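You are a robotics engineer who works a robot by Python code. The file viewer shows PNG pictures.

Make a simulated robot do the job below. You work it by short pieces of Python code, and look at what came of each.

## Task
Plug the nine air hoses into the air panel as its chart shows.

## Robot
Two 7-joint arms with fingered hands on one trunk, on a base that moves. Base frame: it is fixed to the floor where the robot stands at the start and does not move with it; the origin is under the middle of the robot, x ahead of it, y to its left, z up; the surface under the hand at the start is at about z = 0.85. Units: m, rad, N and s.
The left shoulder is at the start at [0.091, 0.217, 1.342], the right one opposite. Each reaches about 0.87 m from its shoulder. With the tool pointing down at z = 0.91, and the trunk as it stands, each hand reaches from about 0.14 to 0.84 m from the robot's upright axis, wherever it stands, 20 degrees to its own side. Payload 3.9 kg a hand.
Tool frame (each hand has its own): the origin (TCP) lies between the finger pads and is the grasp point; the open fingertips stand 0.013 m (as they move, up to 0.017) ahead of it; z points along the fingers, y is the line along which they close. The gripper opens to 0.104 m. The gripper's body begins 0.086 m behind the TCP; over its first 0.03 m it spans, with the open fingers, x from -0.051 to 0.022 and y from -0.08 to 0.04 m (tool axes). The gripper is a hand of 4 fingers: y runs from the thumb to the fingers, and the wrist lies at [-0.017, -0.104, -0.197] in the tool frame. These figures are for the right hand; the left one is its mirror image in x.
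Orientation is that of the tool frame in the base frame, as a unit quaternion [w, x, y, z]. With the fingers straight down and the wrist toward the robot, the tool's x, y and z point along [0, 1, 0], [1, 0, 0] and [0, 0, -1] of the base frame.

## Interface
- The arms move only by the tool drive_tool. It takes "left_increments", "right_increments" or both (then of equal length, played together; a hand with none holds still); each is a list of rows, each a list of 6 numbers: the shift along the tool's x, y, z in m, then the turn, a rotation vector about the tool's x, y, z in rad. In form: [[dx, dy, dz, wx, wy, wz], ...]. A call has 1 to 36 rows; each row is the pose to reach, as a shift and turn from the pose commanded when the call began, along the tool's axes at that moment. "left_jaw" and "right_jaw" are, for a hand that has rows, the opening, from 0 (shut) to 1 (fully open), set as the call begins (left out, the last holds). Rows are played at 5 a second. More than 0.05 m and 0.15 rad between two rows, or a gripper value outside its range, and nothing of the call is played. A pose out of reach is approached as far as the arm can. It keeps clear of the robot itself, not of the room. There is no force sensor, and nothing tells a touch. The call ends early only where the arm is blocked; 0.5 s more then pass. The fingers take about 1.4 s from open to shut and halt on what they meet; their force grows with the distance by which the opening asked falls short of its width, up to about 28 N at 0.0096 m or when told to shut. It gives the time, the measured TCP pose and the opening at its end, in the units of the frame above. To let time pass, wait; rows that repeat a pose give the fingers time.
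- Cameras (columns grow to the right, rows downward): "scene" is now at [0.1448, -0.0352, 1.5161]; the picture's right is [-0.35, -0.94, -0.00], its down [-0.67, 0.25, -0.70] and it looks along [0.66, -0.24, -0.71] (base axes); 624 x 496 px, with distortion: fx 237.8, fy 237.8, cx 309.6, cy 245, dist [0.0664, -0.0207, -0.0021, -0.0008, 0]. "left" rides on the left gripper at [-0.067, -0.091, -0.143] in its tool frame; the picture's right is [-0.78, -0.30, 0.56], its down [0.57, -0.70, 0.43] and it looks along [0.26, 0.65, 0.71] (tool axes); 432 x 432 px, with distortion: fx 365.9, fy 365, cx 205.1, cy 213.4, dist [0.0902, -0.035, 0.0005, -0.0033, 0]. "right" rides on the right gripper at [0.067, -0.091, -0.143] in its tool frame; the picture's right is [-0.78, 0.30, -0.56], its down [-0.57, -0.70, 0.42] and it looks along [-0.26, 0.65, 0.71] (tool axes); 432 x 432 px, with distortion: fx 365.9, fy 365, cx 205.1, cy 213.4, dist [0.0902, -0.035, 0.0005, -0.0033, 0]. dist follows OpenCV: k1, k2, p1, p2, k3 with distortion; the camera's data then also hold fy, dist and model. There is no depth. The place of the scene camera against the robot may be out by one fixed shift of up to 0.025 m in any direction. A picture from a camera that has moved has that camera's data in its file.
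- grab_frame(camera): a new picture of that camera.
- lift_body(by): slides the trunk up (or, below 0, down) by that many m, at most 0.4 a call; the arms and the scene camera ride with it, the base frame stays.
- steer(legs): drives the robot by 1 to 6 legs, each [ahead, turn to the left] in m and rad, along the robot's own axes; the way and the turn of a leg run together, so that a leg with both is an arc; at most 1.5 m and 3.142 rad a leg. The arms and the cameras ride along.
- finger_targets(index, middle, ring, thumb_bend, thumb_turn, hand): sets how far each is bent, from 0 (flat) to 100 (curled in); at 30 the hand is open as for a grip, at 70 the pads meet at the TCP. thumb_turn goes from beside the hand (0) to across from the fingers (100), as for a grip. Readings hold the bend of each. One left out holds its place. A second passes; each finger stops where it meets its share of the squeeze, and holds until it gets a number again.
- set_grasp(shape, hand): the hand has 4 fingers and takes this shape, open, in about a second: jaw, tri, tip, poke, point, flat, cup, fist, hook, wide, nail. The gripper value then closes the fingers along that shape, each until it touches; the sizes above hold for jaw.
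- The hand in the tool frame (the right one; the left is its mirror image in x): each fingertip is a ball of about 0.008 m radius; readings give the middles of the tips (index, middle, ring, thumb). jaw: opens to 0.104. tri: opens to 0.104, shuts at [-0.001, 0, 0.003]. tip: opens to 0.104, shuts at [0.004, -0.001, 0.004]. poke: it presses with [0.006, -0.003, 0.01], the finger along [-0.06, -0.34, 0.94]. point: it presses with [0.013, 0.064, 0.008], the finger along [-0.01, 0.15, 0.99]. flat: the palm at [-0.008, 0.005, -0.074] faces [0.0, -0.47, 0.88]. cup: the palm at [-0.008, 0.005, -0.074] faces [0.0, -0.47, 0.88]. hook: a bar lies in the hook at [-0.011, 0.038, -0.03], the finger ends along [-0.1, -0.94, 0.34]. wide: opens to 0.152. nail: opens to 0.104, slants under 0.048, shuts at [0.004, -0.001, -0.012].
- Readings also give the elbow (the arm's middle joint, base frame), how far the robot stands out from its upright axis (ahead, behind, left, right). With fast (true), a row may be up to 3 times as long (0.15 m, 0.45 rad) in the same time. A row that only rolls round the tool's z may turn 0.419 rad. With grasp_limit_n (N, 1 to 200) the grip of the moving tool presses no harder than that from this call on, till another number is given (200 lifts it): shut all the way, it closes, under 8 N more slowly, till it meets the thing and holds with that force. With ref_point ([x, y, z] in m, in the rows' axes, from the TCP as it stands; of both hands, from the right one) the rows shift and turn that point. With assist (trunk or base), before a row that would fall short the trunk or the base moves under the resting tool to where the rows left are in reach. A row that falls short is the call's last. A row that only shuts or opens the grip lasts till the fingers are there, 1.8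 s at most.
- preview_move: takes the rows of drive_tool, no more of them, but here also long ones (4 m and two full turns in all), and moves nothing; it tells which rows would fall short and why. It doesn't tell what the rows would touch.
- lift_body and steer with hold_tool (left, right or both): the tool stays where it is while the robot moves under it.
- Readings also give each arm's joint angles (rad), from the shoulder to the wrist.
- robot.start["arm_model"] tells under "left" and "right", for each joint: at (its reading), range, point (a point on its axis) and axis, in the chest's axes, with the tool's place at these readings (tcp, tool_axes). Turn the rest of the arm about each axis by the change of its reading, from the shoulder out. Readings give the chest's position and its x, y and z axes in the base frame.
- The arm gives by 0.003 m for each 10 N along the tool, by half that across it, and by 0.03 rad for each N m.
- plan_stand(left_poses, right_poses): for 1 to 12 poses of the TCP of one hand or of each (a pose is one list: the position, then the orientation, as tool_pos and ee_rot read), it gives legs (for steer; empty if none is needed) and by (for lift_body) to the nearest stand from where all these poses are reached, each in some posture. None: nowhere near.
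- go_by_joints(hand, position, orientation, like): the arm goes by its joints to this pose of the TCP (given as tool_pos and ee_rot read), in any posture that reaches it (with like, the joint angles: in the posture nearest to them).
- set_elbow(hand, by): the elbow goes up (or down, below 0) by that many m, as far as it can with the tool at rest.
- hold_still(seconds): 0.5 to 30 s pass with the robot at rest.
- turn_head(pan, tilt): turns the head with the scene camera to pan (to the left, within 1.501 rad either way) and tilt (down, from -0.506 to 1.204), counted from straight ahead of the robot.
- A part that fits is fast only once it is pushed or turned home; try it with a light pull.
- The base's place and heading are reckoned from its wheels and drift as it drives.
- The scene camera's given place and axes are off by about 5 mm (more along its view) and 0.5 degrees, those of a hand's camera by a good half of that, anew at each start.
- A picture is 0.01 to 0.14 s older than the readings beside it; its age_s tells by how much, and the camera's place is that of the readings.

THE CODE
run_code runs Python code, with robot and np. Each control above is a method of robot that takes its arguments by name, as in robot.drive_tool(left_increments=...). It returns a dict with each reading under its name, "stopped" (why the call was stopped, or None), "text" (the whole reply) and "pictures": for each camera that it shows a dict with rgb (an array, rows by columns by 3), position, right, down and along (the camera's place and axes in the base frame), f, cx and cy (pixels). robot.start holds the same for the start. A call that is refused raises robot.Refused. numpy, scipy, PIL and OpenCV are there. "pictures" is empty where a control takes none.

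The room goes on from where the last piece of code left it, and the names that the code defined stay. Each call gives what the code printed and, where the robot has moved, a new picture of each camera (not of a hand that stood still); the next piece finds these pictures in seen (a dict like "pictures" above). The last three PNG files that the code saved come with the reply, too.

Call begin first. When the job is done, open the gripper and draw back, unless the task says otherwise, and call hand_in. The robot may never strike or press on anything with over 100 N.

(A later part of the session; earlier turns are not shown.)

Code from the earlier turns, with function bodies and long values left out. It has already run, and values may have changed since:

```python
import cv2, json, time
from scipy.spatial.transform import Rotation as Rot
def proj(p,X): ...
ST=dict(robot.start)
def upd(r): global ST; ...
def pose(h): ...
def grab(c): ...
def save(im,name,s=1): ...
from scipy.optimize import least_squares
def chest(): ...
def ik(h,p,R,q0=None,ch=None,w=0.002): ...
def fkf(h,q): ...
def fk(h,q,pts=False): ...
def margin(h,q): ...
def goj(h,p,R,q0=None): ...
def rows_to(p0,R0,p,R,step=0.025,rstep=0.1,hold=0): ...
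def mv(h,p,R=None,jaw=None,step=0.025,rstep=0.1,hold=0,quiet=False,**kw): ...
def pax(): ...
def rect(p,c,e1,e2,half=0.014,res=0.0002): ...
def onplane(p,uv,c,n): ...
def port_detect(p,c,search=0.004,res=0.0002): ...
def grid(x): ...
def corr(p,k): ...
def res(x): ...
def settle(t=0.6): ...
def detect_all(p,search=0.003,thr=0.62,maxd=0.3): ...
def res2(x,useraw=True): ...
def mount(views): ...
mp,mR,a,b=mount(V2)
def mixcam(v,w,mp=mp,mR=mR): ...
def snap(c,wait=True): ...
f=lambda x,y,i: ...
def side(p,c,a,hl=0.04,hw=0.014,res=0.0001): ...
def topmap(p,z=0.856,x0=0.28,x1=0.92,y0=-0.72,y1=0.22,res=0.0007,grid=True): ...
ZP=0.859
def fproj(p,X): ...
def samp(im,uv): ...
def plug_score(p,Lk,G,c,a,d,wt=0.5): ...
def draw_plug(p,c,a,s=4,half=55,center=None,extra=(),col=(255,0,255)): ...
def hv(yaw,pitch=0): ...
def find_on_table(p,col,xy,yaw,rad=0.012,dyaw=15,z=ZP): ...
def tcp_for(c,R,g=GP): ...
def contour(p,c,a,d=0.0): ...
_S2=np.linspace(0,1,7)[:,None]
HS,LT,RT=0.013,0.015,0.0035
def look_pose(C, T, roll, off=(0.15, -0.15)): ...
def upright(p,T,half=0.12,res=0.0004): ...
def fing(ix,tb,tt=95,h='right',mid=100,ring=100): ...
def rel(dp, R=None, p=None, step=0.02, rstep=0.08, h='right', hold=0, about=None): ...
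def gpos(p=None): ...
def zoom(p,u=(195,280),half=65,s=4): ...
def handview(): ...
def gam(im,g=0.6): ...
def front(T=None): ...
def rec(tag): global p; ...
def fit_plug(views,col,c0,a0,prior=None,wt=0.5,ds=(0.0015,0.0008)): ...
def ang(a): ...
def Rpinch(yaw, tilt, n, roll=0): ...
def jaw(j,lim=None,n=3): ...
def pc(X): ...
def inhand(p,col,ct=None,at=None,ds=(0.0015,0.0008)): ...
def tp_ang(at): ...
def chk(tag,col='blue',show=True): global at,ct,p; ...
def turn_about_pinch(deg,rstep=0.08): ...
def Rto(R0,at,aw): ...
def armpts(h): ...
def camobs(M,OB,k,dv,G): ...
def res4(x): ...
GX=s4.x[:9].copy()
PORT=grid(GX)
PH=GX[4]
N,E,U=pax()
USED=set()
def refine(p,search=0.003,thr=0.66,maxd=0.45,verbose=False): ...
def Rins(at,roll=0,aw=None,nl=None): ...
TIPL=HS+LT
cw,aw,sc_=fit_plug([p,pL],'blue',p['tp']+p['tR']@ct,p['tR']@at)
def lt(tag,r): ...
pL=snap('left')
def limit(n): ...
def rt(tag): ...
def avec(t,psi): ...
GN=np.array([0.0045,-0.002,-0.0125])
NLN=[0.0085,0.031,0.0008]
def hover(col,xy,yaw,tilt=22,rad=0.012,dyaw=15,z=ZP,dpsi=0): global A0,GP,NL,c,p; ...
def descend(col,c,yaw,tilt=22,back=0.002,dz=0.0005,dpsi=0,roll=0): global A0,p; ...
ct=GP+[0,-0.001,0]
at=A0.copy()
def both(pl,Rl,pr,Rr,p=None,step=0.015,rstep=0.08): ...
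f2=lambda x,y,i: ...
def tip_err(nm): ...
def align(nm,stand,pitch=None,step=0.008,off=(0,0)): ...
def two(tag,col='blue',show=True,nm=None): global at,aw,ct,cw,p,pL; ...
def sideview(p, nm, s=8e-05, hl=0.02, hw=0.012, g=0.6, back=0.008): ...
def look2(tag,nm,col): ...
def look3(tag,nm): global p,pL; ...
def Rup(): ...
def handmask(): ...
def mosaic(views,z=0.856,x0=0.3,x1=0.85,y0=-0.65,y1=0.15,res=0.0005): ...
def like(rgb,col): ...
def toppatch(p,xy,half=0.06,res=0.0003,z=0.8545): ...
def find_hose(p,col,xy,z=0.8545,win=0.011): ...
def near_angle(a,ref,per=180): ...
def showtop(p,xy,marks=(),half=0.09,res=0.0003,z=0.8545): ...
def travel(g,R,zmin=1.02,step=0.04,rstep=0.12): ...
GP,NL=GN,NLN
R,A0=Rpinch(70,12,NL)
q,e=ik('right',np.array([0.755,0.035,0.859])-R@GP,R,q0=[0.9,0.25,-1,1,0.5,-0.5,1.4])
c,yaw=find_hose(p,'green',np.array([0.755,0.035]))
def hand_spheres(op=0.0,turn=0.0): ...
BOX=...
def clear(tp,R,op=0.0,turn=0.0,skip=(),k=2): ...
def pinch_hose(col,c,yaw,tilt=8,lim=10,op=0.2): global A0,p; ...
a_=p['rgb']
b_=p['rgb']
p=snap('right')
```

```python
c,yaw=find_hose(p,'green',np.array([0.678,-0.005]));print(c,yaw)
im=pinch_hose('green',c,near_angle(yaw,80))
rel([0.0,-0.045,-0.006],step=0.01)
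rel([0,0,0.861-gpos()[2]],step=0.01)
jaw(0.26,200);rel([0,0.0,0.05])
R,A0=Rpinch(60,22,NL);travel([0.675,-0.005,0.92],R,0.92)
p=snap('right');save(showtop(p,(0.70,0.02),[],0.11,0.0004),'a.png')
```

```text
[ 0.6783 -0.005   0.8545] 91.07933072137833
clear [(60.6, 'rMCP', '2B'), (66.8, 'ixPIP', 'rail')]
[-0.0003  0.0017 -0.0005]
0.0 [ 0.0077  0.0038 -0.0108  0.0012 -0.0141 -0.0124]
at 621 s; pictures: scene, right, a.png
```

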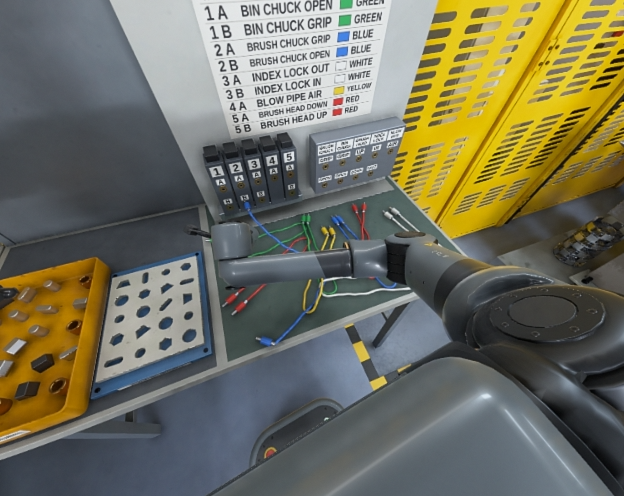

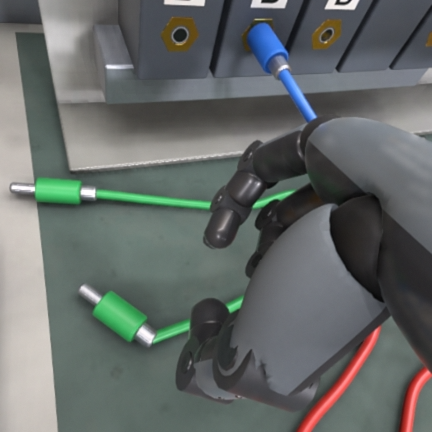

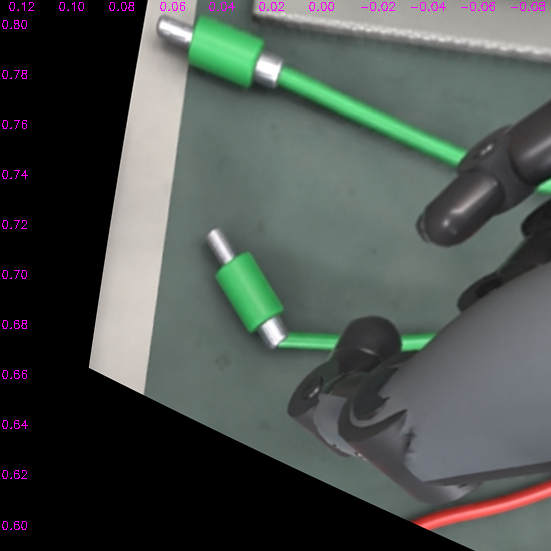

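```python
def plug_score(p,Lk,G,c,a,d,wt=0.5):
    si,ti=contour(p,c,a,-d);so,to=contour(p,c,a,d)
    uv=fproj(p,np.r_[si,so,ti,to]);n=len(si);m=len(ti)
    l=samp(Lk,uv[:2*n]);sc_=(l[:n]-l[n:]).sum()
    if wt and p.get('cam')=='left':
        v=c-p['position'];w=np.cross(v,a);w/=np.linalg.norm(w);w*=np.sign(w[2])
        s_=HS+0.004+_S2*(LT-0.006);X=c+s_*a
        g=samp(G,fproj(p,np.array([X+0.0013*w,X+(0.0035+d)*w,X-(0.0009+d)*w])))
        sc_+=2.0*np.tanh((g[0]-0.5*g[1]-0.5*g[2])/70).sum()
    elif wt:
        g=samp(G,uv[2*n:]);sc_+=0.5*wt*np.minimum(np.abs(g[:m]-g[m:])/40,1).sum()
    return sc_/n
def inhand(p,col,ct=None,at=None,ds=(0.0015,0.0008),sa=0.06):
    tips=p['tips'];ti,th=tips[0],tips[3];n=(ti-th)/np.linalg.norm(ti-th);m=(ti+th)/2+n*0.001
    tp,tR=p['tp'],p['tR']
    ct=m if ct is None else ct; at=A0 if at is None else at
    vw=(ct-mp)/np.linalg.norm(ct-mp);a0=at.copy()
    def prior(c,a):
        cl=tR.T@(c-tp);al=tR.T@a
        return 0.02*((((cl-m)-((cl-m)@al)*al)@n/0.001)**2+((al-a0)@vw/sa)**2)
    c,a,sc_=fit_plug([p],col,tp+tR@ct,tR@at,prior,ds=ds)
    return tR.T@(c-tp),tR.T@a,sc_
def offs(p,ct,at):
    ti,th=p['tips'][0],p['tips'][3];m=(ti+th)/2;n=(ti-th)/np.linalg.norm(ti-th);u=np.cross(n,at)
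    return 'ahead %.1f up %.1f gap %.1f'%((ct-m)@at*1e3,(ct-m)@u*1e3,np.linalg.norm(ti-th)*1e3)
def grip(col,tilt,lim=15,turn=95):
    global p,ct,at,GP,NL
    jaw(0,5);jaw(0,lim,n=2)
    rel([0,0,0.01],step=0.005)
    if turn:
        upd(robot.finger_targets(thumb_turn=turn,hand='right'));GP=np.array([0.0077,-0.005,-0.012]);NL=[0,1,0.03]
    p=snap('right',False if turn else True);a0=avec(tilt-4,1 if turn else -19)
    m=(p['tips'][0]+p['tips'][3])/2
    ct,at,sc_=inhand(p,col,m+0.002*a0,a0);print('held',round(sc_,2),np.round(ct*1e3,1),tp_ang(at),offs(p,ct,at),ST['right_gripper_width'])
    return sc_
def heldpic(): return draw_plug(p,p['tp']+p['tR']@ct,p['tR']@at,half=55,s=3,center=(190,270))
TL=26
c,yaw,sc_=hover('green',(0.694,0.029),28,TL,rad=0.006,dyaw=7.5);i1=draw_plug(p,c,hv(yaw),s=3)
c=descend('green',c,yaw,TL,back=0.003);i2=draw_plug(p,c,hv(yaw),s=3)
grip('green',TL)
save(np.hstack([i1,i2,heldpic()]),'a.png')
for roll in(-10,-5,0,5,10):
    R=Rins(avec(24,0),roll);print(roll,clear(PORT['1B']-N*0.013-R@ct,R,0.0,0.008,k=3),clear(PORT['1B']-N*0.013-R@ct,R,0.004,0.0))
```

```text
hover [0.6914 0.0314 0.859 ] 31.2 0.88 [0.724, 0.244, -1.108, 1.485, 0.091, -1.775, 2.604]
down 0.87 [-0.0041  0.0003  0.0007] [0.75, 0.175, -1.15, 1.271, 0.096, -1.599, 2.59]
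held 0.89 [ 10.6  -3.3 -15. ] [11.9 14.4] ahead 1.5 up 3.6 gap 28.1 0.012
-10 [(5.4, 'ixDIP', '2B'), (5.9, 'thumb', 'valves'), (6.3, 'index', 'valves')] [(2.3, 'ixDIP', '2B'), (6.3, 'index', 'valves')]
-5 [(3.9, 'ixDIP', '2B'), (5.9, 'thumb', 'valves'), (6.3, 'index', 'valves')] [(0.3, 'ixDIP', '2B'), (6.3, 'index', 'valves')]
0 [(3.0, 'ixDIP', '2B'), (5.9, 'thumb', 'valves'), (6.3, 'index', 'valves')] [(-0.9, 'ixDIP', '2B'), (6.3, 'index', 'valves')]
5 [(2.6, 'ixDIP', '2B'), (2.6, 'ixPIP', '2B'), (5.9, 'thumb', 'valves')] [(-1.4, 'ixDIP', '2B'), (2.8, 'ixPIP', '2B')]
10 [(-1.7, 'ixPIP', '2B'), (2.9, 'ixDIP', '2B'), (5.9, 'thumb', 'valves')] [(-1.4, 'ixPIP', '2B'), (-0.9, 'ixDIP', '2B')]
at 631 s; pictures: scene, right, a.png
```

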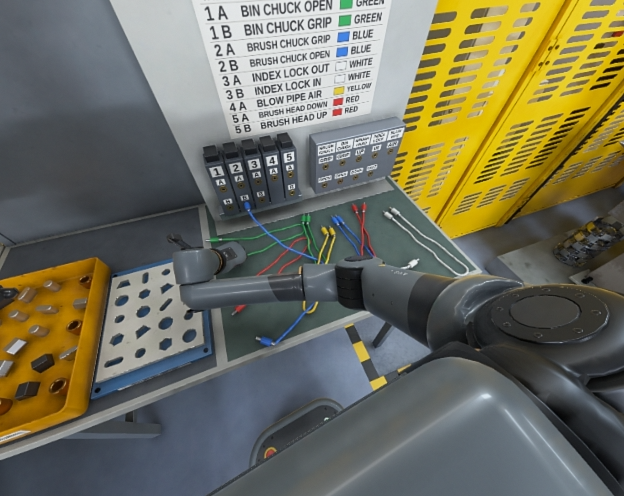

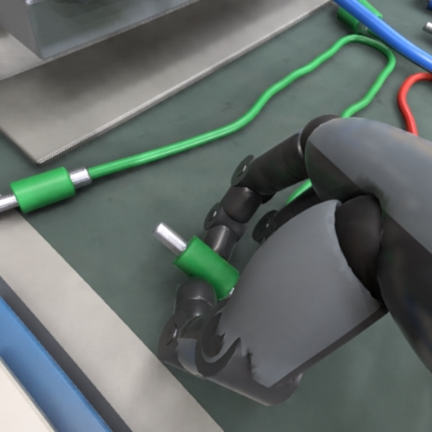

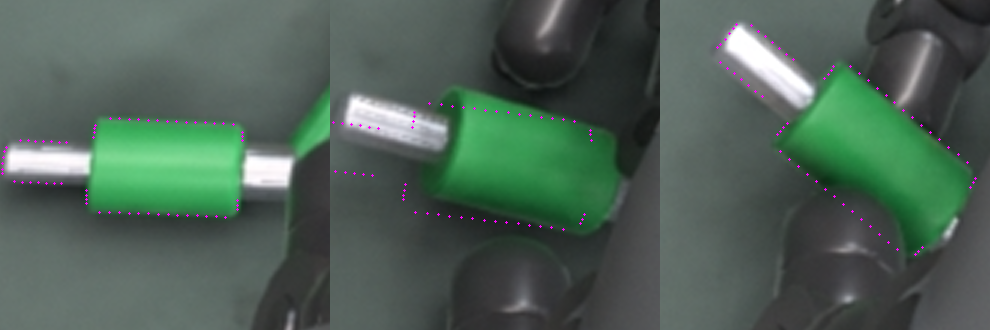

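```python
print(p['tips'][[0,3]],ST['right_bend'])
rel([0,0,0.015],step=0.008)
pl,Rl=look_pose([0.73,0.33,0.96],gpos(),130,(0.25,-0.1));q,e=ik('left',pl,Rl);print(pl,q,e);mv('left',pl,Rl)
ims=[];two('check','green');print(offs(p,ct,at),p['tips'][[0,3]].ravel());save(np.hstack(ims),'a.png')
```

```text
[[ 0.0076  0.0093 -0.0113]
 [ 0.0099 -0.0187 -0.0121]] [74.0, 100.0, 100.0, 50.0, 94.0]
[0.7201 0.1498 0.9827] [ 0.8749  0.8878 -1.2468  0.9583 -0.2694  1.3087 -0.5162] 5.2253863287332895e-06
check 635.2 0 2 tip [-0.0932 -0.0623  0.896 ] dir [10.3 16.6] sc 1.45 ct [ 10.3  -3.1 -14.5] [ 7.3 11.7] camN [-0.1528  1.0327] 0.0119
ahead 1.4 up 3.0 gap 28.1 [ 0.0076  0.0093 -0.0113  0.0099 -0.0187 -0.0121]
at 635 s; pictures: scene, right, left, a.png
```

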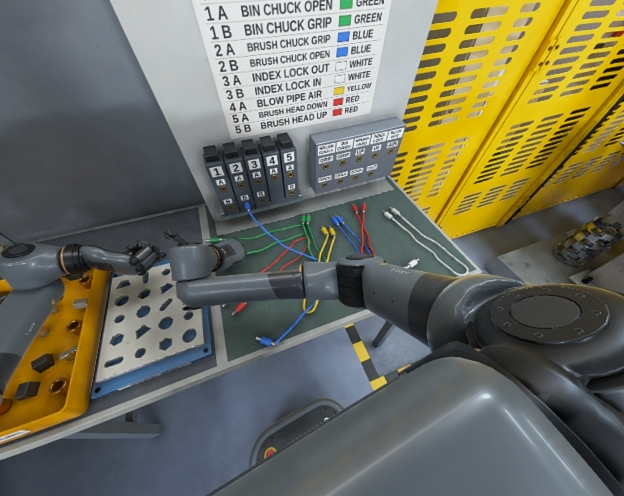

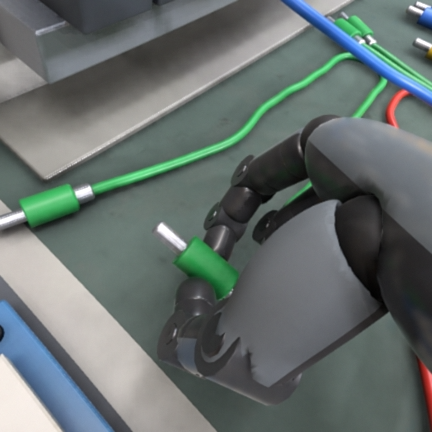

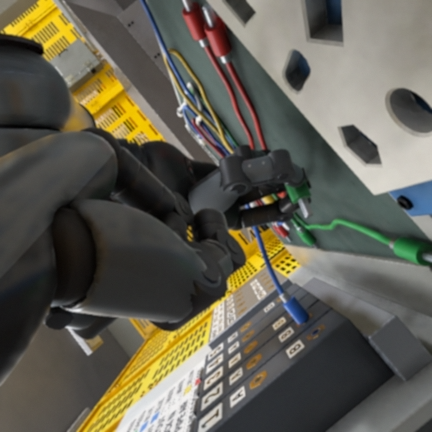

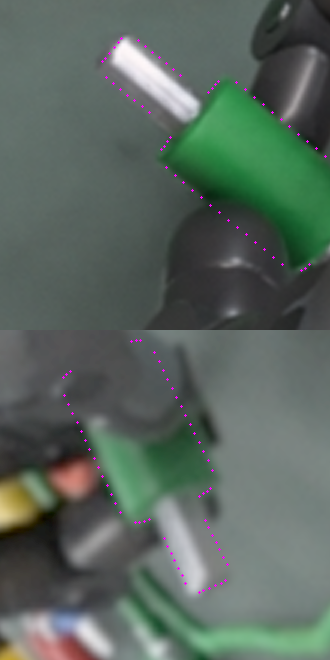

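```python
def place(xy,yaw,z=None,op=0.26,up=0.045,step=0.015):
    global p,GP,NL
    R=Rins(at,0,hv(yaw,2),nl=NL);zz=(p['tp']+p['tR']@ct)[2]
    z=ZP if z is None else z
    rel(np.array([xy[0],xy[1],max(z+0.02,min(zz,z+0.03))])-(p['tp']+p['tR']@ct),R,p,about=ct,step=step)
    p=snap('right');rel(np.array([xy[0],xy[1],z+0.0008])-(p['tp']+p['tR']@ct),None,p,step=0.006)
    jaw(op,200);GP,NL=GN,NLN
    rel([0,0,up],step=0.015)
mv('left',pose('left')[0]+[-0.03,0.1,0.04],quiet=True)
place((0.695,0.025),72)
TL=21
c,yaw,sc_=hover('green',(0.695,0.025),72,TL,rad=0.009,dyaw=15);i1=draw_plug(p,c,hv(yaw),s=3);a_=p['rgb']
c=descend('green',c,yaw,TL,back=0.003);i2=draw_plug(p,c,hv(yaw),s=3)
grip('green',TL,turn=96);print(p['tips'][[0,3]].ravel())
save(np.hstack([i1,i2,heldpic()]),'a.png')
```

```text
hover [0.6924 0.0325 0.859 ] 76.6 0.88 [0.773, 0.607, -1.187, 1.695, 0.284, -1.26, 1.993]
down 0.89 [-0.0032  0.0003  0.0013] [0.787, 0.496, -1.257, 1.513, 0.248, -1.119, 1.979]
held 0.87 [ 12.5  -3.5 -11.2] [12.1  6.2] ahead 3.0 up -0.9 gap 28.7 0.0128
[ 0.0084  0.0096 -0.0123  0.0113 -0.0189 -0.0133]
at 656 s; pictures: scene, right, left, a.png
```

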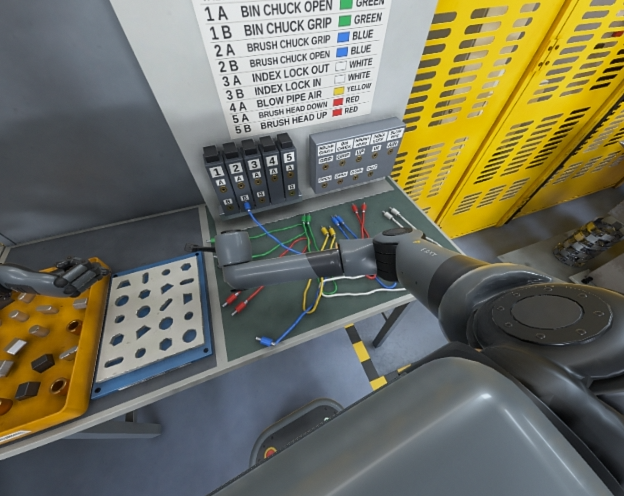

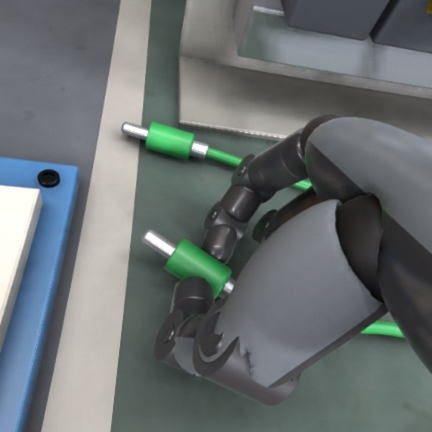

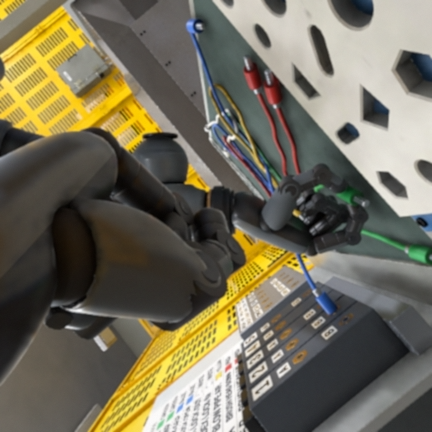

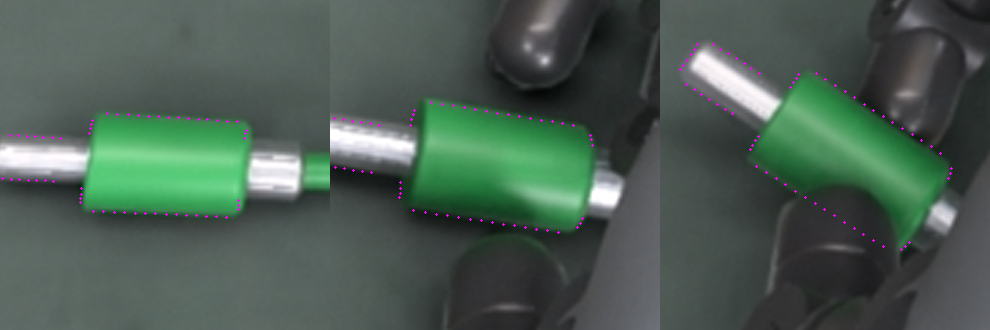

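```python
def left_view(nm,dist=0.36,out=0.075,up=0.012,roll=110):
    C_=PORT[nm]-N*out-E*dist+U*up
    return look_pose(C_,PORT[nm]-N*0.02,roll,(0.25,-0.1))
def hexoff(p,nm):
    # offset of the brass hex from its predicted place, across the port's axis as this camera sees it
    X=PORT[nm];v=X-p['position'];w=np.cross(N,v);w/=np.linalg.norm(w);v/=np.linalg.norm(v);e=np.cross(w,v)
    im=rect(p,X,e,w,0.015,0.0002).astype(np.float32);r,g,b=im[...,0],im[...,1],im[...,2]
    br=np.clip(((np.minimum(r,g*1.35)-b)/(im.max(2)+25)-0.06)/0.15,0,1)
    hw=int((abs(v@N)*0.011+0.002)/0.0002);prof=br[:,75-hw:76+hw].max(1)
    k=np.nonzero(prof>0.5)[0]
    if len(k)<20: return None,w
    lo,hi=k[0],k[-1];width=(hi-lo)*0.2
    return (((lo+hi)/2-75)*0.0002 if 16<width<25 else None),w
def hexfix(p,nm):
    o,w=hexoff(p,nm)
    if o is None or abs(o)>0.003: return p,None
    q={a:b for a,b in p.items()};q['position']=p['position']-o*w
    if 'tp' in q:q['tp']=p['tp']-o*w
    return q,round(o*1e3,1)
def two(tag,col,nm=None,show=True,near=False,sig=0.05):
    global p,pL,ct,at,cw,aw
    p=snap('right');pL=snap('left',False)
    if near:
        U0=set(USED);USED.add(nm);p,n1=refine(p);pL,n2=refine(pL,search=0.002,thr=0.72);USED.clear();USED.update(U0)
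        p,n1=hexfix(p,nm);pL,n2=hexfix(pL,nm)
    else: p,n1=refine(p);pL,n2=refine(pL)
    a0=p['tR']@at;c0=p['tp']+p['tR']@ct
    pr=(lambda c,a:0.02*(np.sum((a-a0)**2)/sig**2+np.sum((c-c0)**2)/0.0012**2)) if sig else None
    cw,aw,sc_=fit_plug([p,pL],col,c0,a0,pr)
    ct,at=p['tR'].T@(cw-p['tp']),p['tR'].T@aw
    print(tag,ST['t'],n1,n2,'tip',np.round(tip_err(nm)*1e3,1) if nm else pc(cw+TIPL*aw),'dir',ang(aw)-[np.round(np.degrees(PH),1),0],'sc',round(sc_,2),tp_ang(at),offs(p,ct,at))
    if show:
        ex=[PORT[nm]] if nm else []
        ims.append(np.vstack([draw_plug(p,cw,aw,half=55,s=3,center=(180,265),extra=ex),gam(draw_plug(pL,cw,aw,s=5,half=33,center=proj(pL,cw+0.004*aw),extra=ex))]))
    return sc_
def homeclear(nm,R=None,k=3):
    R=p['tR'] if R is None else R
    return clear(PORT[nm]-N*HS-R@ct,R,0.0,0.008,k=k)
nm='1B';col='green'
R=Rins(at,-5,hv(np.degrees(PH),4));print(homeclear(nm,R))
rel([-0.02,0,0.04],step=0.015)
pl,Rl=left_view(nm);q,e=ik('left',pl,Rl);print(pl,e)
Rm=Rins(at,0,hv(25,4));rel(PORT[nm]-N*0.19-E*0.02-(gpos()),Rm,about=GP,step=0.02,rstep=0.1)
both(pl,Rl,PORT[nm]-N*(TIPL+0.05)-R@ct,R)
print(ST['right_joint angles'],ST['right_elbow'])
ims=[];two('standoff',col,nm,sig=0);print(homeclear(nm));save(np.hstack(ims),'a.png')
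```

```text
[(5.2, 'ixDIP', '2B'), (7.0, 'ixDIP', 'valves'), (8.0, 'index', 'valves')]
[0.8158 0.1558 1.0134] 0.007628796504352159
[1.035, 0.105, -1.098, 1.026, 0.328, -1.986, 2.562] [0.4022, -0.1509, 1.122]
standoff 665.9 2 0 tip [-51.5  -6.9  10.5] dir [ 9.3 21.1] sc 1.05 [-5.6 -0.7] ahead 2.5 up -1.8 gap 27.1
[(4.6, 'ixDIP', '2B'), (7.0, 'ixDIP', 'valves'), (7.9, 'index', 'valves')]
at 666 s; pictures: scene, right, left, a.png
```

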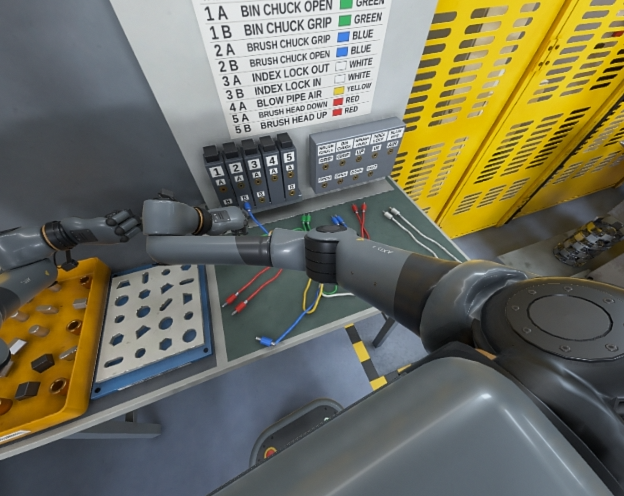

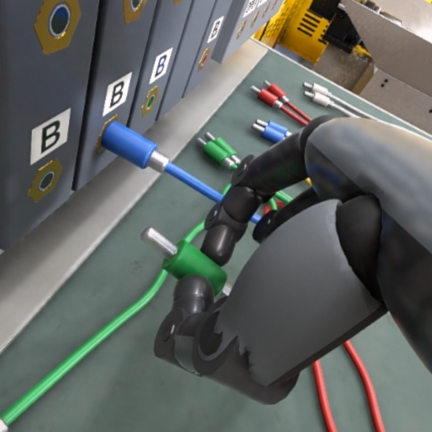

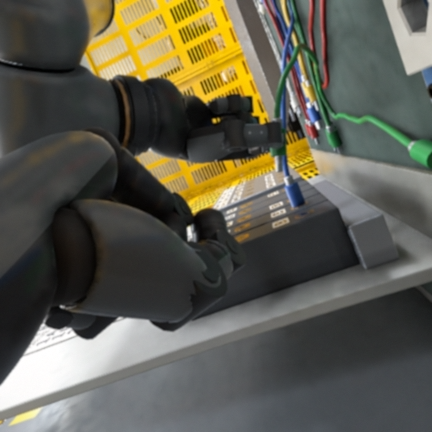

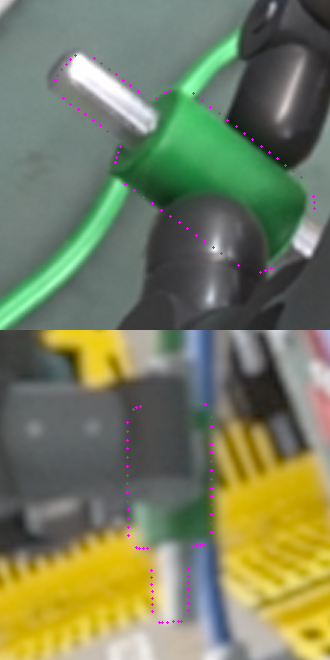

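```python
R=Rot.from_rotvec(-U*np.radians(8.5)).as_matrix()@p['tR'];R=Rot.from_rotvec(N*np.radians(3)).as_matrix()@R
print(ang(R@at),homeclear(nm,R))
c_,C_=chest()
for dz in(0,0.04,0.08):
    for st in(0.05,0.0,-0.015):
        q,e=ik('right',PORT[nm]-N*(TIPL+st)-R@ct,R,ch=(c_+[0,0,dz],C_));print(dz,st,np.round(q,2),round(e,4))
rows=rows_to(p['tp'],p['tR'],PORT[nm]-N*HS-R@ct,R)
print(robot.preview_move(right_increments=rows)['text'])
```

```text
[-7.9 21.1] [(4.1, 'ixDIP', '2B'), (8.4, 'thumb', 'valves'), (10.2, 'thIP', 'valves')]
0 0.05 [ 1.12  0.11 -1.16  0.98  0.55 -2.    2.73] 0.0
0 0.0 [ 1.4  -0.04 -1.62  0.49  1.09 -1.69  2.66] 0.0
0 -0.015 [ 1.49 -0.12 -2.03  0.37  1.53 -1.57  2.62] 0.0076
0.04 0.05 [ 0.95 -0.13 -0.76  0.71 -0.02 -1.89  2.54] 0.0
0.04 0.0 [ 1.42 -0.15 -2.07  0.37  1.52 -1.53  2.67] 0.007
0.04 -0.015 [ 1.43 -0.14 -2.09  0.36  1.54 -1.5   2.66] 0.0168
0.08 0.05 [ 1.03 -0.09 -1.1   0.61  0.36 -1.78  2.68] 0.0
0.08 0.0 [ 1.36 -0.16 -2.13  0.36  1.54 -1.46  2.71] 0.0181
0.08 -0.015 [ 1.37 -0.15 -2.14  0.36  1.54 -1.44  2.7 ] 0.0277
right hand would fall short: row 3 (row 3: the arm is stretched; short by 0.014 m and 0.035 rad; the last pose is in reach with the trunk moved by -0.05 m; with assist the robot looks for a place from which the rows are in reach)
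right fingertips at the last pose, as now bent (base frame): [[0.783, -0.052, 0.95], [0.756, -0.033, 0.987], [0.737, -0.026, 0.989], [0.79, -0.027, 0.95]]
at 666 s; pictures: scene
```

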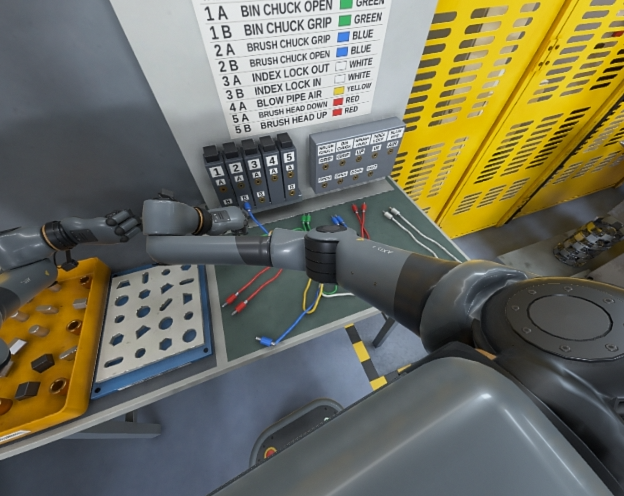

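```python
def best_ik(h,tp,R,ch,seeds):
    b=None
    for q0 in seeds:
        q,e=ik(h,tp,R,q0=q0,ch=ch,w=0.003);m=margin(h,q)
        if h=='right' or 1: m=min(m,q[3]-0.35)
        sc_=m-100*e
        if b is None or sc_>b[0]: b=(sc_,q,e)
    return b
SR=[[0.7,0.1,-0.5,1.2,-0.1,-1.7,2.5]];SL=[[0.8,0.7,-1.1,1.0,-0.5,1.1,0]]
ctn=np.array([0.009,-0.004,-0.012])
def evalstand(bx,by,bh,dz,ports):
    ch=(np.array([bx,by,1.3215+dz]),Rot.from_euler('z',bh,degrees=True).as_matrix());o=[]
    for n_,roll in ports:
        R=Rins(avec(19,0),roll)
        o.append((n_,[round(float(best_ik('right',PORT[n_]-N*st-R@ctn,R,ch,SR)[0]),2) for st in(0.09,0.013)],round(float(best_ik('left',*left_view(n_),ch,SL)[0]),2)))
    print((bx,by,bh,dz),o)
print(ST['robot x, y, heading'],ST['chest position'])
for b in[(0.08,0.045,-2.5,-0.06),(0.13,0.05,-2.5,-0.06),(0.13,0.05,6,-0.06),(0.13,0.05,6,-0.02),(0.15,0.05,3,0.0),(0.13,0.12,0,-0.03)]:
    evalstand(*b,[('1B',-3),('1A',15),('3B',20),('5B',20),('5A',20),('c1b',20)])
for b in[(0.12,-0.1,-10,-0.04),(0.1,-0.2,-10,-0.04),(0.11,0.03,-20,-0.04),(0.1,-0.12,-20,-0.04)]:
    evalstand(*b,[('5A',20),('c1b',20),('c1t',20),('c4b',20),('c5t',20)])
```

```text
[0.0772, 0.0493, -0.05] [0.0784, 0.0451, 1.2624]
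(0.08, 0.045, -2.5, -0.06) [('1B', [0.06, 0.06], -0.55), ('1A', [0.0, 0.16], 0.18), ('3B', [0.15, 0.29], 0.2), ('5B', [0.2, 0.33], 0.28), ('5A', [0.08, 0.21], 0.47), ('c1b', [0.28, 0.41], 0.16)]
(0.13, 0.05, -2.5, -0.06) [('1B', [0.0, 0.11], 0.47), ('1A', [-0.0, 0.03], 0.65), ('3B', [0.1, 0.19], 0.62), ('5B', [0.15, 0.24], 0.65), ('5A', [0.03, 0.13], 0.79), ('c1b', [0.23, 0.33], 0.56)]
(0.13, 0.05, 6, -0.06) [('1B', [0.02, 0.12], 0.14), ('1A', [0.0, 0.03], 0.39), ('3B', [0.1, 0.18], 0.37), ('5B', [0.15, 0.24], 0.41), ('5A', [0.04, 0.15], 0.58), ('c1b', [0.23, 0.33], 0.29)]
(0.13, 0.05, 6, -0.02) [('1B', [0.07, 0.17], -0.31), ('1A', [0.0, 0.09], 0.27), ('3B', [0.18, 0.26], 0.2), ('5B', [0.24, 0.32], 0.25), ('5A', [0.1, 0.19], 0.49), ('c1b', [0.31, 0.4], 0.05)]
(0.15, 0.05, 3, 0.0) [('1B', [0.08, 0.17], 0.2), ('1A', [0.01, 0.09], 0.49), ('3B', [0.21, 0.28], 0.4), ('5B', [0.27, 0.34], 0.44), ('5A', [0.12, 0.2], 0.66), ('c1b', [0.35, 0.42], 0.33)]
(0.13, 0.12, 0, -0.03) [('1B', [0.12, 0.22], 0.34), ('1A', [0.02, 0.12], 0.57), ('3B', [0.21, 0.3], 0.42), ('5B', [0.27, 0.36], 0.38), ('5A', [0.14, 0.24], 0.58), ('c1b', [0.35, 0.47], 0.06)]
(0.12, -0.1, -10, -0.04) [('5A', [0.0, 0.09], 0.92), ('c1b', [0.17, 0.27], 0.83), ('c1t', [0.03, 0.13], 0.99), ('c4b', [0.29, 0.39], 0.71), ('c5t', [0.2, 0.33], 0.77)]
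(0.1, -0.2, -10, -0.04) [('5A', [0.0, 0.16], 0.66), ('c1b', [0.13, 0.26], 0.74), ('c1t', [0.0, 0.1], 0.9), ('c4b', [0.22, 0.32], 0.77), ('c5t', [0.12, 0.23], 0.87)]
(0.11, 0.03, -20, -0.04) [('5A', [0.08, 0.41], 1.05), ('c1b', [0.31, 0.49], 0.83), ('c1t', [0.15, 0.51], 0.97), ('c4b', [0.62, 0.47], 0.55), ('c5t', [0.74, 0.53], 0.55)]
(0.1, -0.12, -20, -0.04) [('5A', [0.06, 0.28], 0.88), ('c1b', [0.21, 0.41], 0.95), ('c1t', [0.05, 0.38], 1.07), ('c4b', [0.32, 0.48], 0.86), ('c5t', [0.54, 0.59], 0.91)]
at 666 s; pictures: none, as the robot has not moved
```

```python
r=upd(robot.lift_body(by=0.025,hold_tool='right'));
r=upd(robot.steer(legs=[[0.06,0.0]],hold_tool='both'));print(r['robot x, y, heading'],r['chest position'],r['right_joint angles'],r['left_joint angles'],r['stands out'])
def relocalize(views,search=0.008,thr=0.66,prior=(0.01,0.01,0.003,0.02)):
    global GX,PORT,PH,N,E,U
    ob=[]
    for v in views:
        d={k:x for k,x in detect_all(v,search,thr,0.5).items() if k not in USED};ob+=[(v,k,x[0]) for k,x in d.items()]
    def mk(t):
        g=GX.copy();piv=np.array(ST['robot x, y, heading'][:2]);cs,sn=np.cos(t[3]),np.sin(t[3])
        g[:2]=piv+np.array([[cs,-sn],[sn,cs]])@(g[:2]-piv)+t[:2];g[2]+=t[2];g[3]+=t[2];g[4]+=t[3];return g
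    f=lambda t:np.r_[np.concatenate([fproj(v,grid(mk(t))[k])-u for v,k,u in ob])/0.7,t/np.array(prior)]
    o=least_squares(f,np.zeros(4),x_scale=0.001,loss='soft_l1');r=o.fun[:-4]*0.7
    print('reloc',[k for _,k,_ in ob],o.x,'rms px',round(r.std(),2),'max',round(np.abs(r).max(),1))
    GX=mk(o.x);PORT=grid(GX);PORT.pop('4B');PORT.pop('c5b');PH=GX[4];N,E,U=pax()
pl,Rl=left_view(nm,out=0.11);mv('left',pl,Rl)
relocalize([snap('right'),snap('left',False)],prior=(0.004,0.004,0.001,0.005))
ims=[];two('standoff',col,nm,sig=0);save(np.hstack(ims),'a.png')
```

```text
[0.1366, 0.0416, -0.047] [0.1372, 0.0426, 1.2873] [1.129, 0.314, -1.428, 1.396, 0.749, -2.016, 2.916] [1.337, 0.951, -2.15, 1.121, 0.691, 1.351, -0.599] [0.665, 0.243, 0.466, 0.303]
reloc ['1A', '1B'] [ 0.0004  0.0001 -0.001   0.0001] rms px 0.18 max 0.2
standoff 671.9 2 0 tip [-51.4  -6.2   9.3] dir [ 7.1 18.3] sc 1.1 [-2.9  1.2] ahead 3.3 up -1.8 gap 27.1
at 672 s; pictures: scene, left, a.png
```

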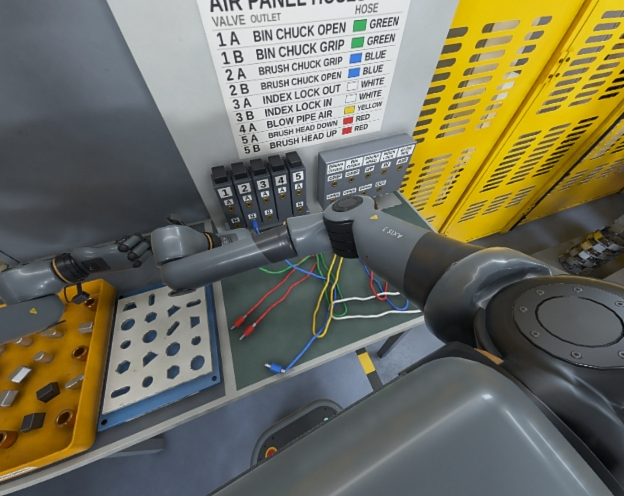

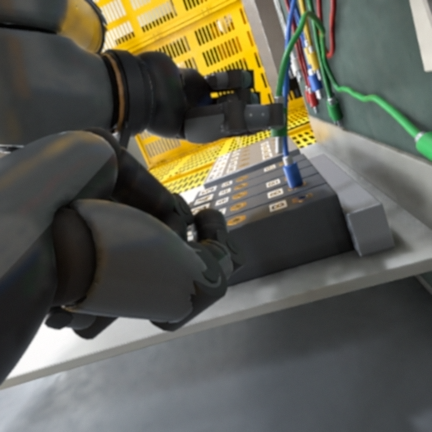

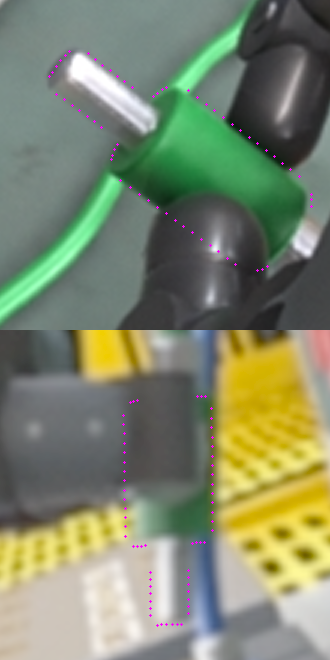

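```python
print(ST['right_elbow'])
r=upd(robot.set_elbow(hand='right',by=-0.07));print(r['right_elbow'],r['right_joint angles'])
p=snap('right');cw,aw=p['tp']+p['tR']@ct,p['tR']@at
ims=[]
align(nm,0.012,17,0.012);print(ST['right_joint angles']);two('12',col,nm,near=True)
align(nm,0.004);two('4',col,nm,near=True);print(homeclear(nm))
save(np.hstack(ims),'a.png');save(np.hstack([sideview(p,nm,0.0001,g=0.8),sideview(pL,nm,0.0001)]),'b.png')
```

```text
[0.4807, -0.2017, 1.1798]
[0.4807, -0.2017, 1.1798] [1.129, 0.314, -1.428, 1.396, 0.749, -2.016, 2.916]
[1.168, 0.209, -1.389, 1.108, 0.796, -1.934, 2.861]
12 674.9 -0.7 None tip [-12.6   1.1   0.4] dir [-0.9 17.1] sc 1.04 [-2.9  2. ] ahead 3.1 up -2.4 gap 27.1
4 676.1 None None tip [-4.   0.  -0.8] dir [ 0.5 16.8] sc 1.0 [-2.8  0.7] ahead 4.0 up -2.9 gap 27.1
[(5.2, 'ixDIP', '2B'), (10.6, 'thumb', 'valves'), (11.3, 'index', 'valves')]
at 676 s; pictures: scene, right, a.png, b.png
```

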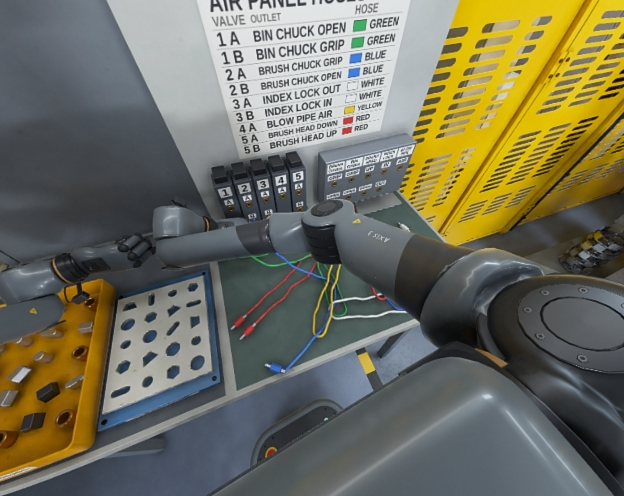

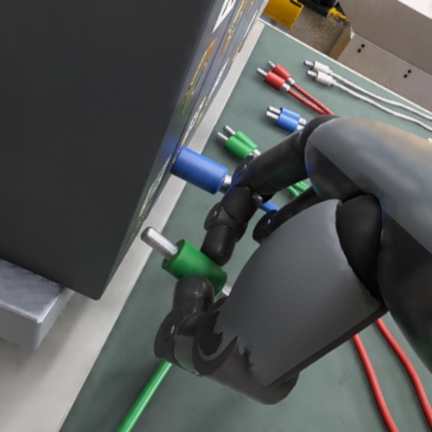

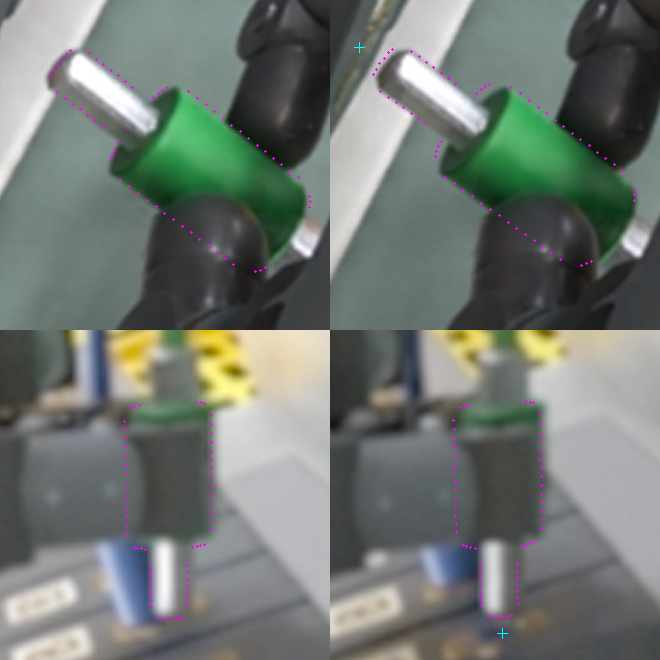

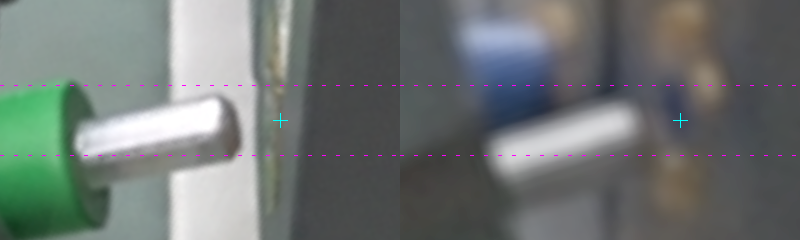

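```python
vs=[]
def look3(tag,nm):
    global p,pL
    p=snap('right');pL=snap('left',False);print(tag,'pinch',np.round((pc(gpos(p))-pc(PORT[nm]))*1e3,1),p['tips'][[0,3]].ravel(),'cam',pc(p['position']))
    vs.append(np.hstack([sideview(p,nm,0.00014,hl=0.03,hw=0.016,g=0.8,back=0.02),sideview(pL,nm,0.00014,hl=0.03,hw=0.016,back=0.02)]))
GP=ct.copy()
rel(aw*0.0075+U*0.0007,None,p,step=0.003);look3('mouth',nm)
rel(N*0.002+U*0.004,None,p,step=0.002);look3('lever',nm)
save(np.vstack(vs),'a.png')
```

```text
mouth pinch [-23.2  -1.1  -5.5] [ 0.0079  0.0089 -0.0123  0.0116 -0.0179 -0.0127] cam [-0.0035 -0.0993  1.0733]
lever pinch [-22.8  -1.   -1.7] [ 0.0079  0.0089 -0.0123  0.0116 -0.0179 -0.0127] cam [-0.003  -0.0991  1.0771]
at 679 s; pictures: scene, right, a.png
```

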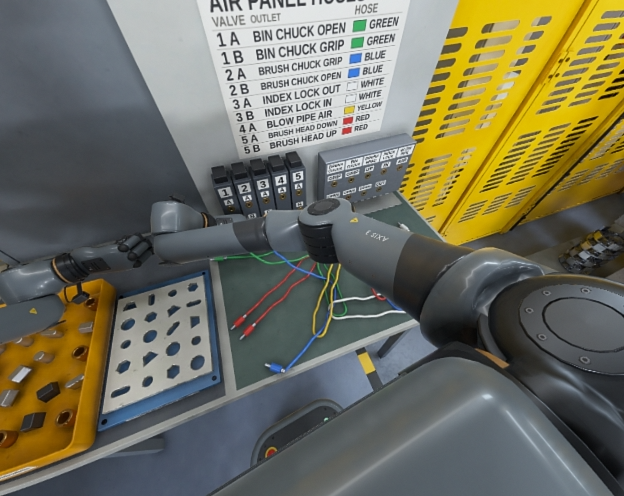

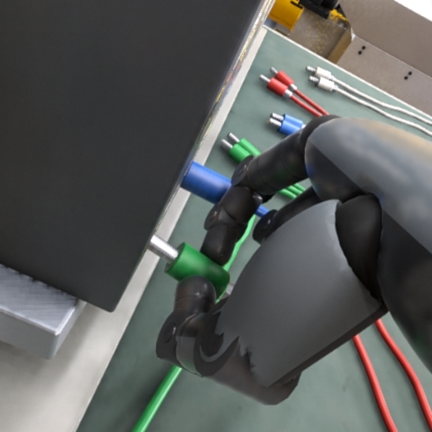

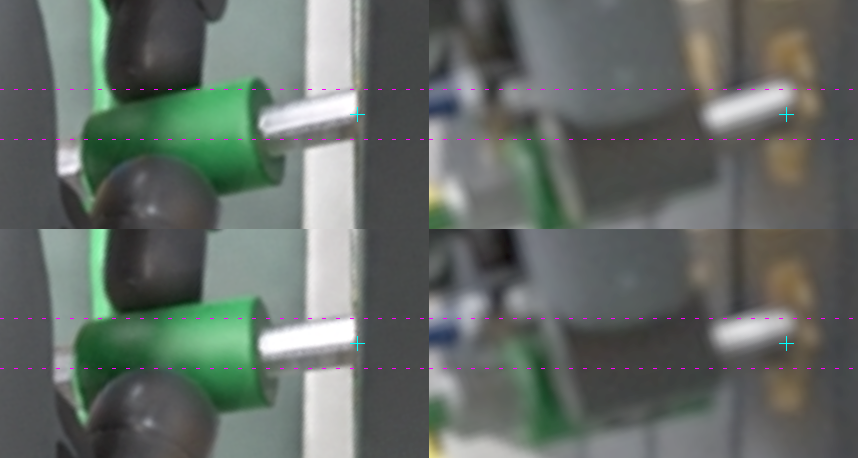

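```python
vs=[]
R=Rot.from_rotvec(E*np.radians(5)).as_matrix()@p['tR']
rel(N*0.002+U*0.003,R,p,step=0.002,about=GP);look3('level',nm)
R=Rot.from_rotvec(E*np.radians(4)).as_matrix()@p['tR']
rel(N*0.003,R,p,step=0.002,about=GP);look3('in',nm);print(homeclear(nm))
limit(200);rel(N*0.004,None,p,step=0.002);look3('push',nm)
save(np.vstack(vs),'a.png')
```

```text
level pinch [-19.9  -0.3   0.3] [ 0.0079  0.0089 -0.0123  0.012  -0.0166 -0.0123] cam [-0.0116 -0.0986  1.0802]
in pinch [-17.1  -1.    0.6] [ 0.0079  0.0089 -0.0123  0.0108 -0.0168 -0.0131] cam [-0.0184 -0.0994  1.0807]
[(4.7, 'ixDIP', '2B'), (10.7, 'thumb', 'valves'), (11.6, 'index', 'valves')]
push pinch [-14.4  -0.3   0.6] [ 0.0078  0.0091 -0.0119  0.0067 -0.0171 -0.0136] cam [-0.0152 -0.099   1.0804]
at 684 s; pictures: scene, right, a.png
```

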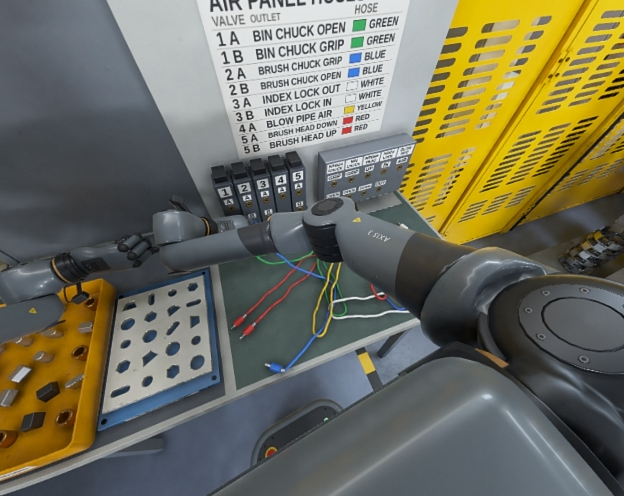

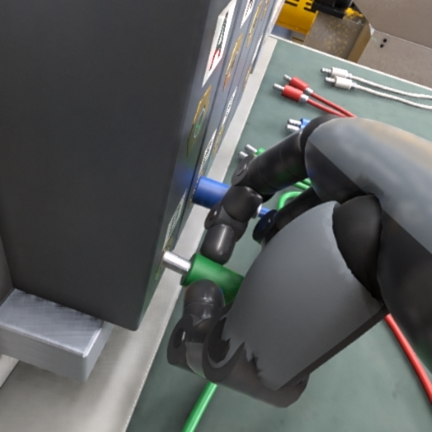

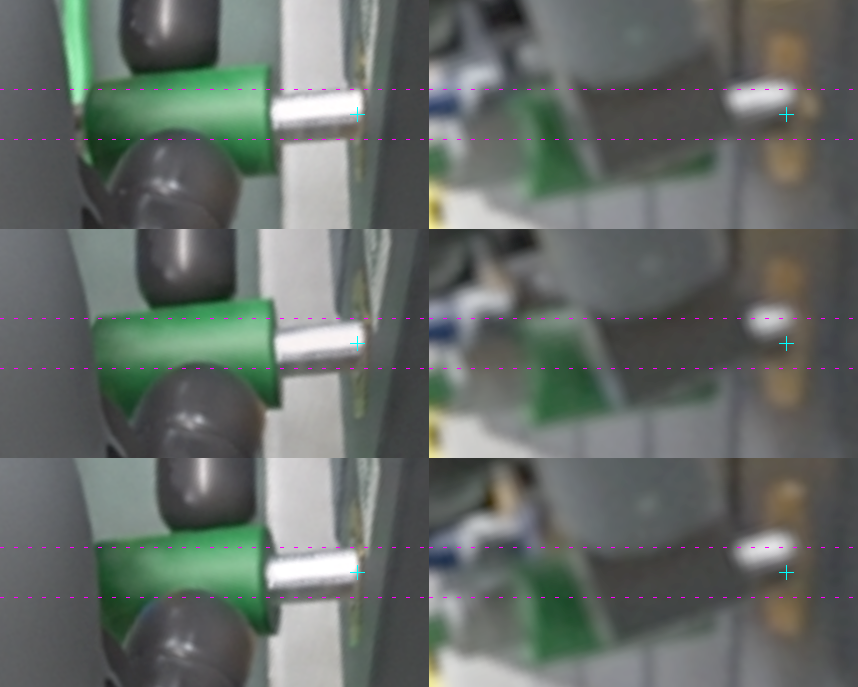

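```python
vs=[]
rel(-N*0.0015+U*0.002,None,p,step=0.002);look3('raise',nm)
rel(U*0.002,None,p,step=0.002);look3('raise',nm)
save(np.vstack(vs),'a.png')
```

```text
raise pinch [-13.9  -0.6   1.6] [ 0.0073  0.0098 -0.0127  0.0073 -0.0164 -0.013 ] cam [-0.0146 -0.0992  1.0816]
raise pinch [-14.6  -0.3   3. ] [ 0.0073  0.0098 -0.0127  0.0073 -0.0164 -0.013 ] cam [-0.0152 -0.0988  1.0829]
at 687 s; pictures: scene, a.png
```

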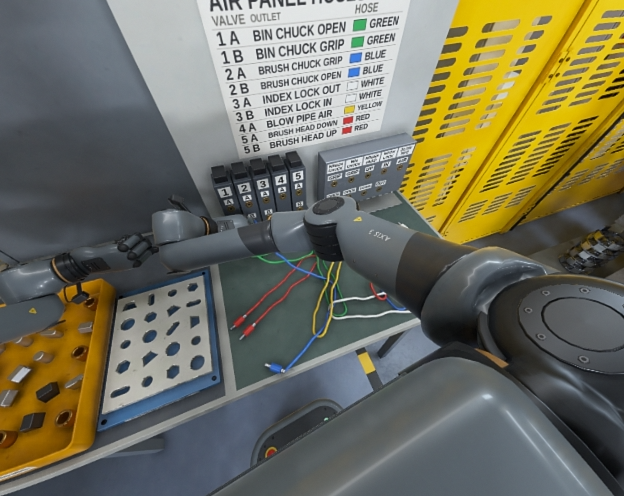

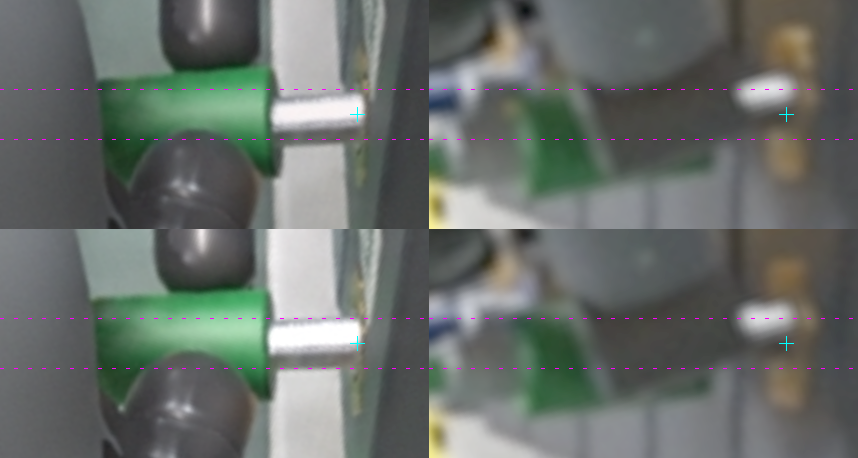

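```python
vs=[]
rel(U*0.0025,None,p,step=0.002);look3('raise',nm)
rel(N*0.003,None,p,step=0.002);look3('push',nm)
save(np.vstack(vs),'a.png')
```

```text
raise pinch [-13.8   0.1   7.5] [ 0.0085  0.01   -0.0104  0.0073 -0.0164 -0.013 ] cam [-0.0147 -0.0985  1.0874]
push pinch [-10.3  -0.2   7. ] [ 0.0079  0.0104 -0.0126  0.0073 -0.0164 -0.013 ] cam [-0.0114 -0.0986  1.0871]
at 689 s; pictures: scene, right, a.png
```

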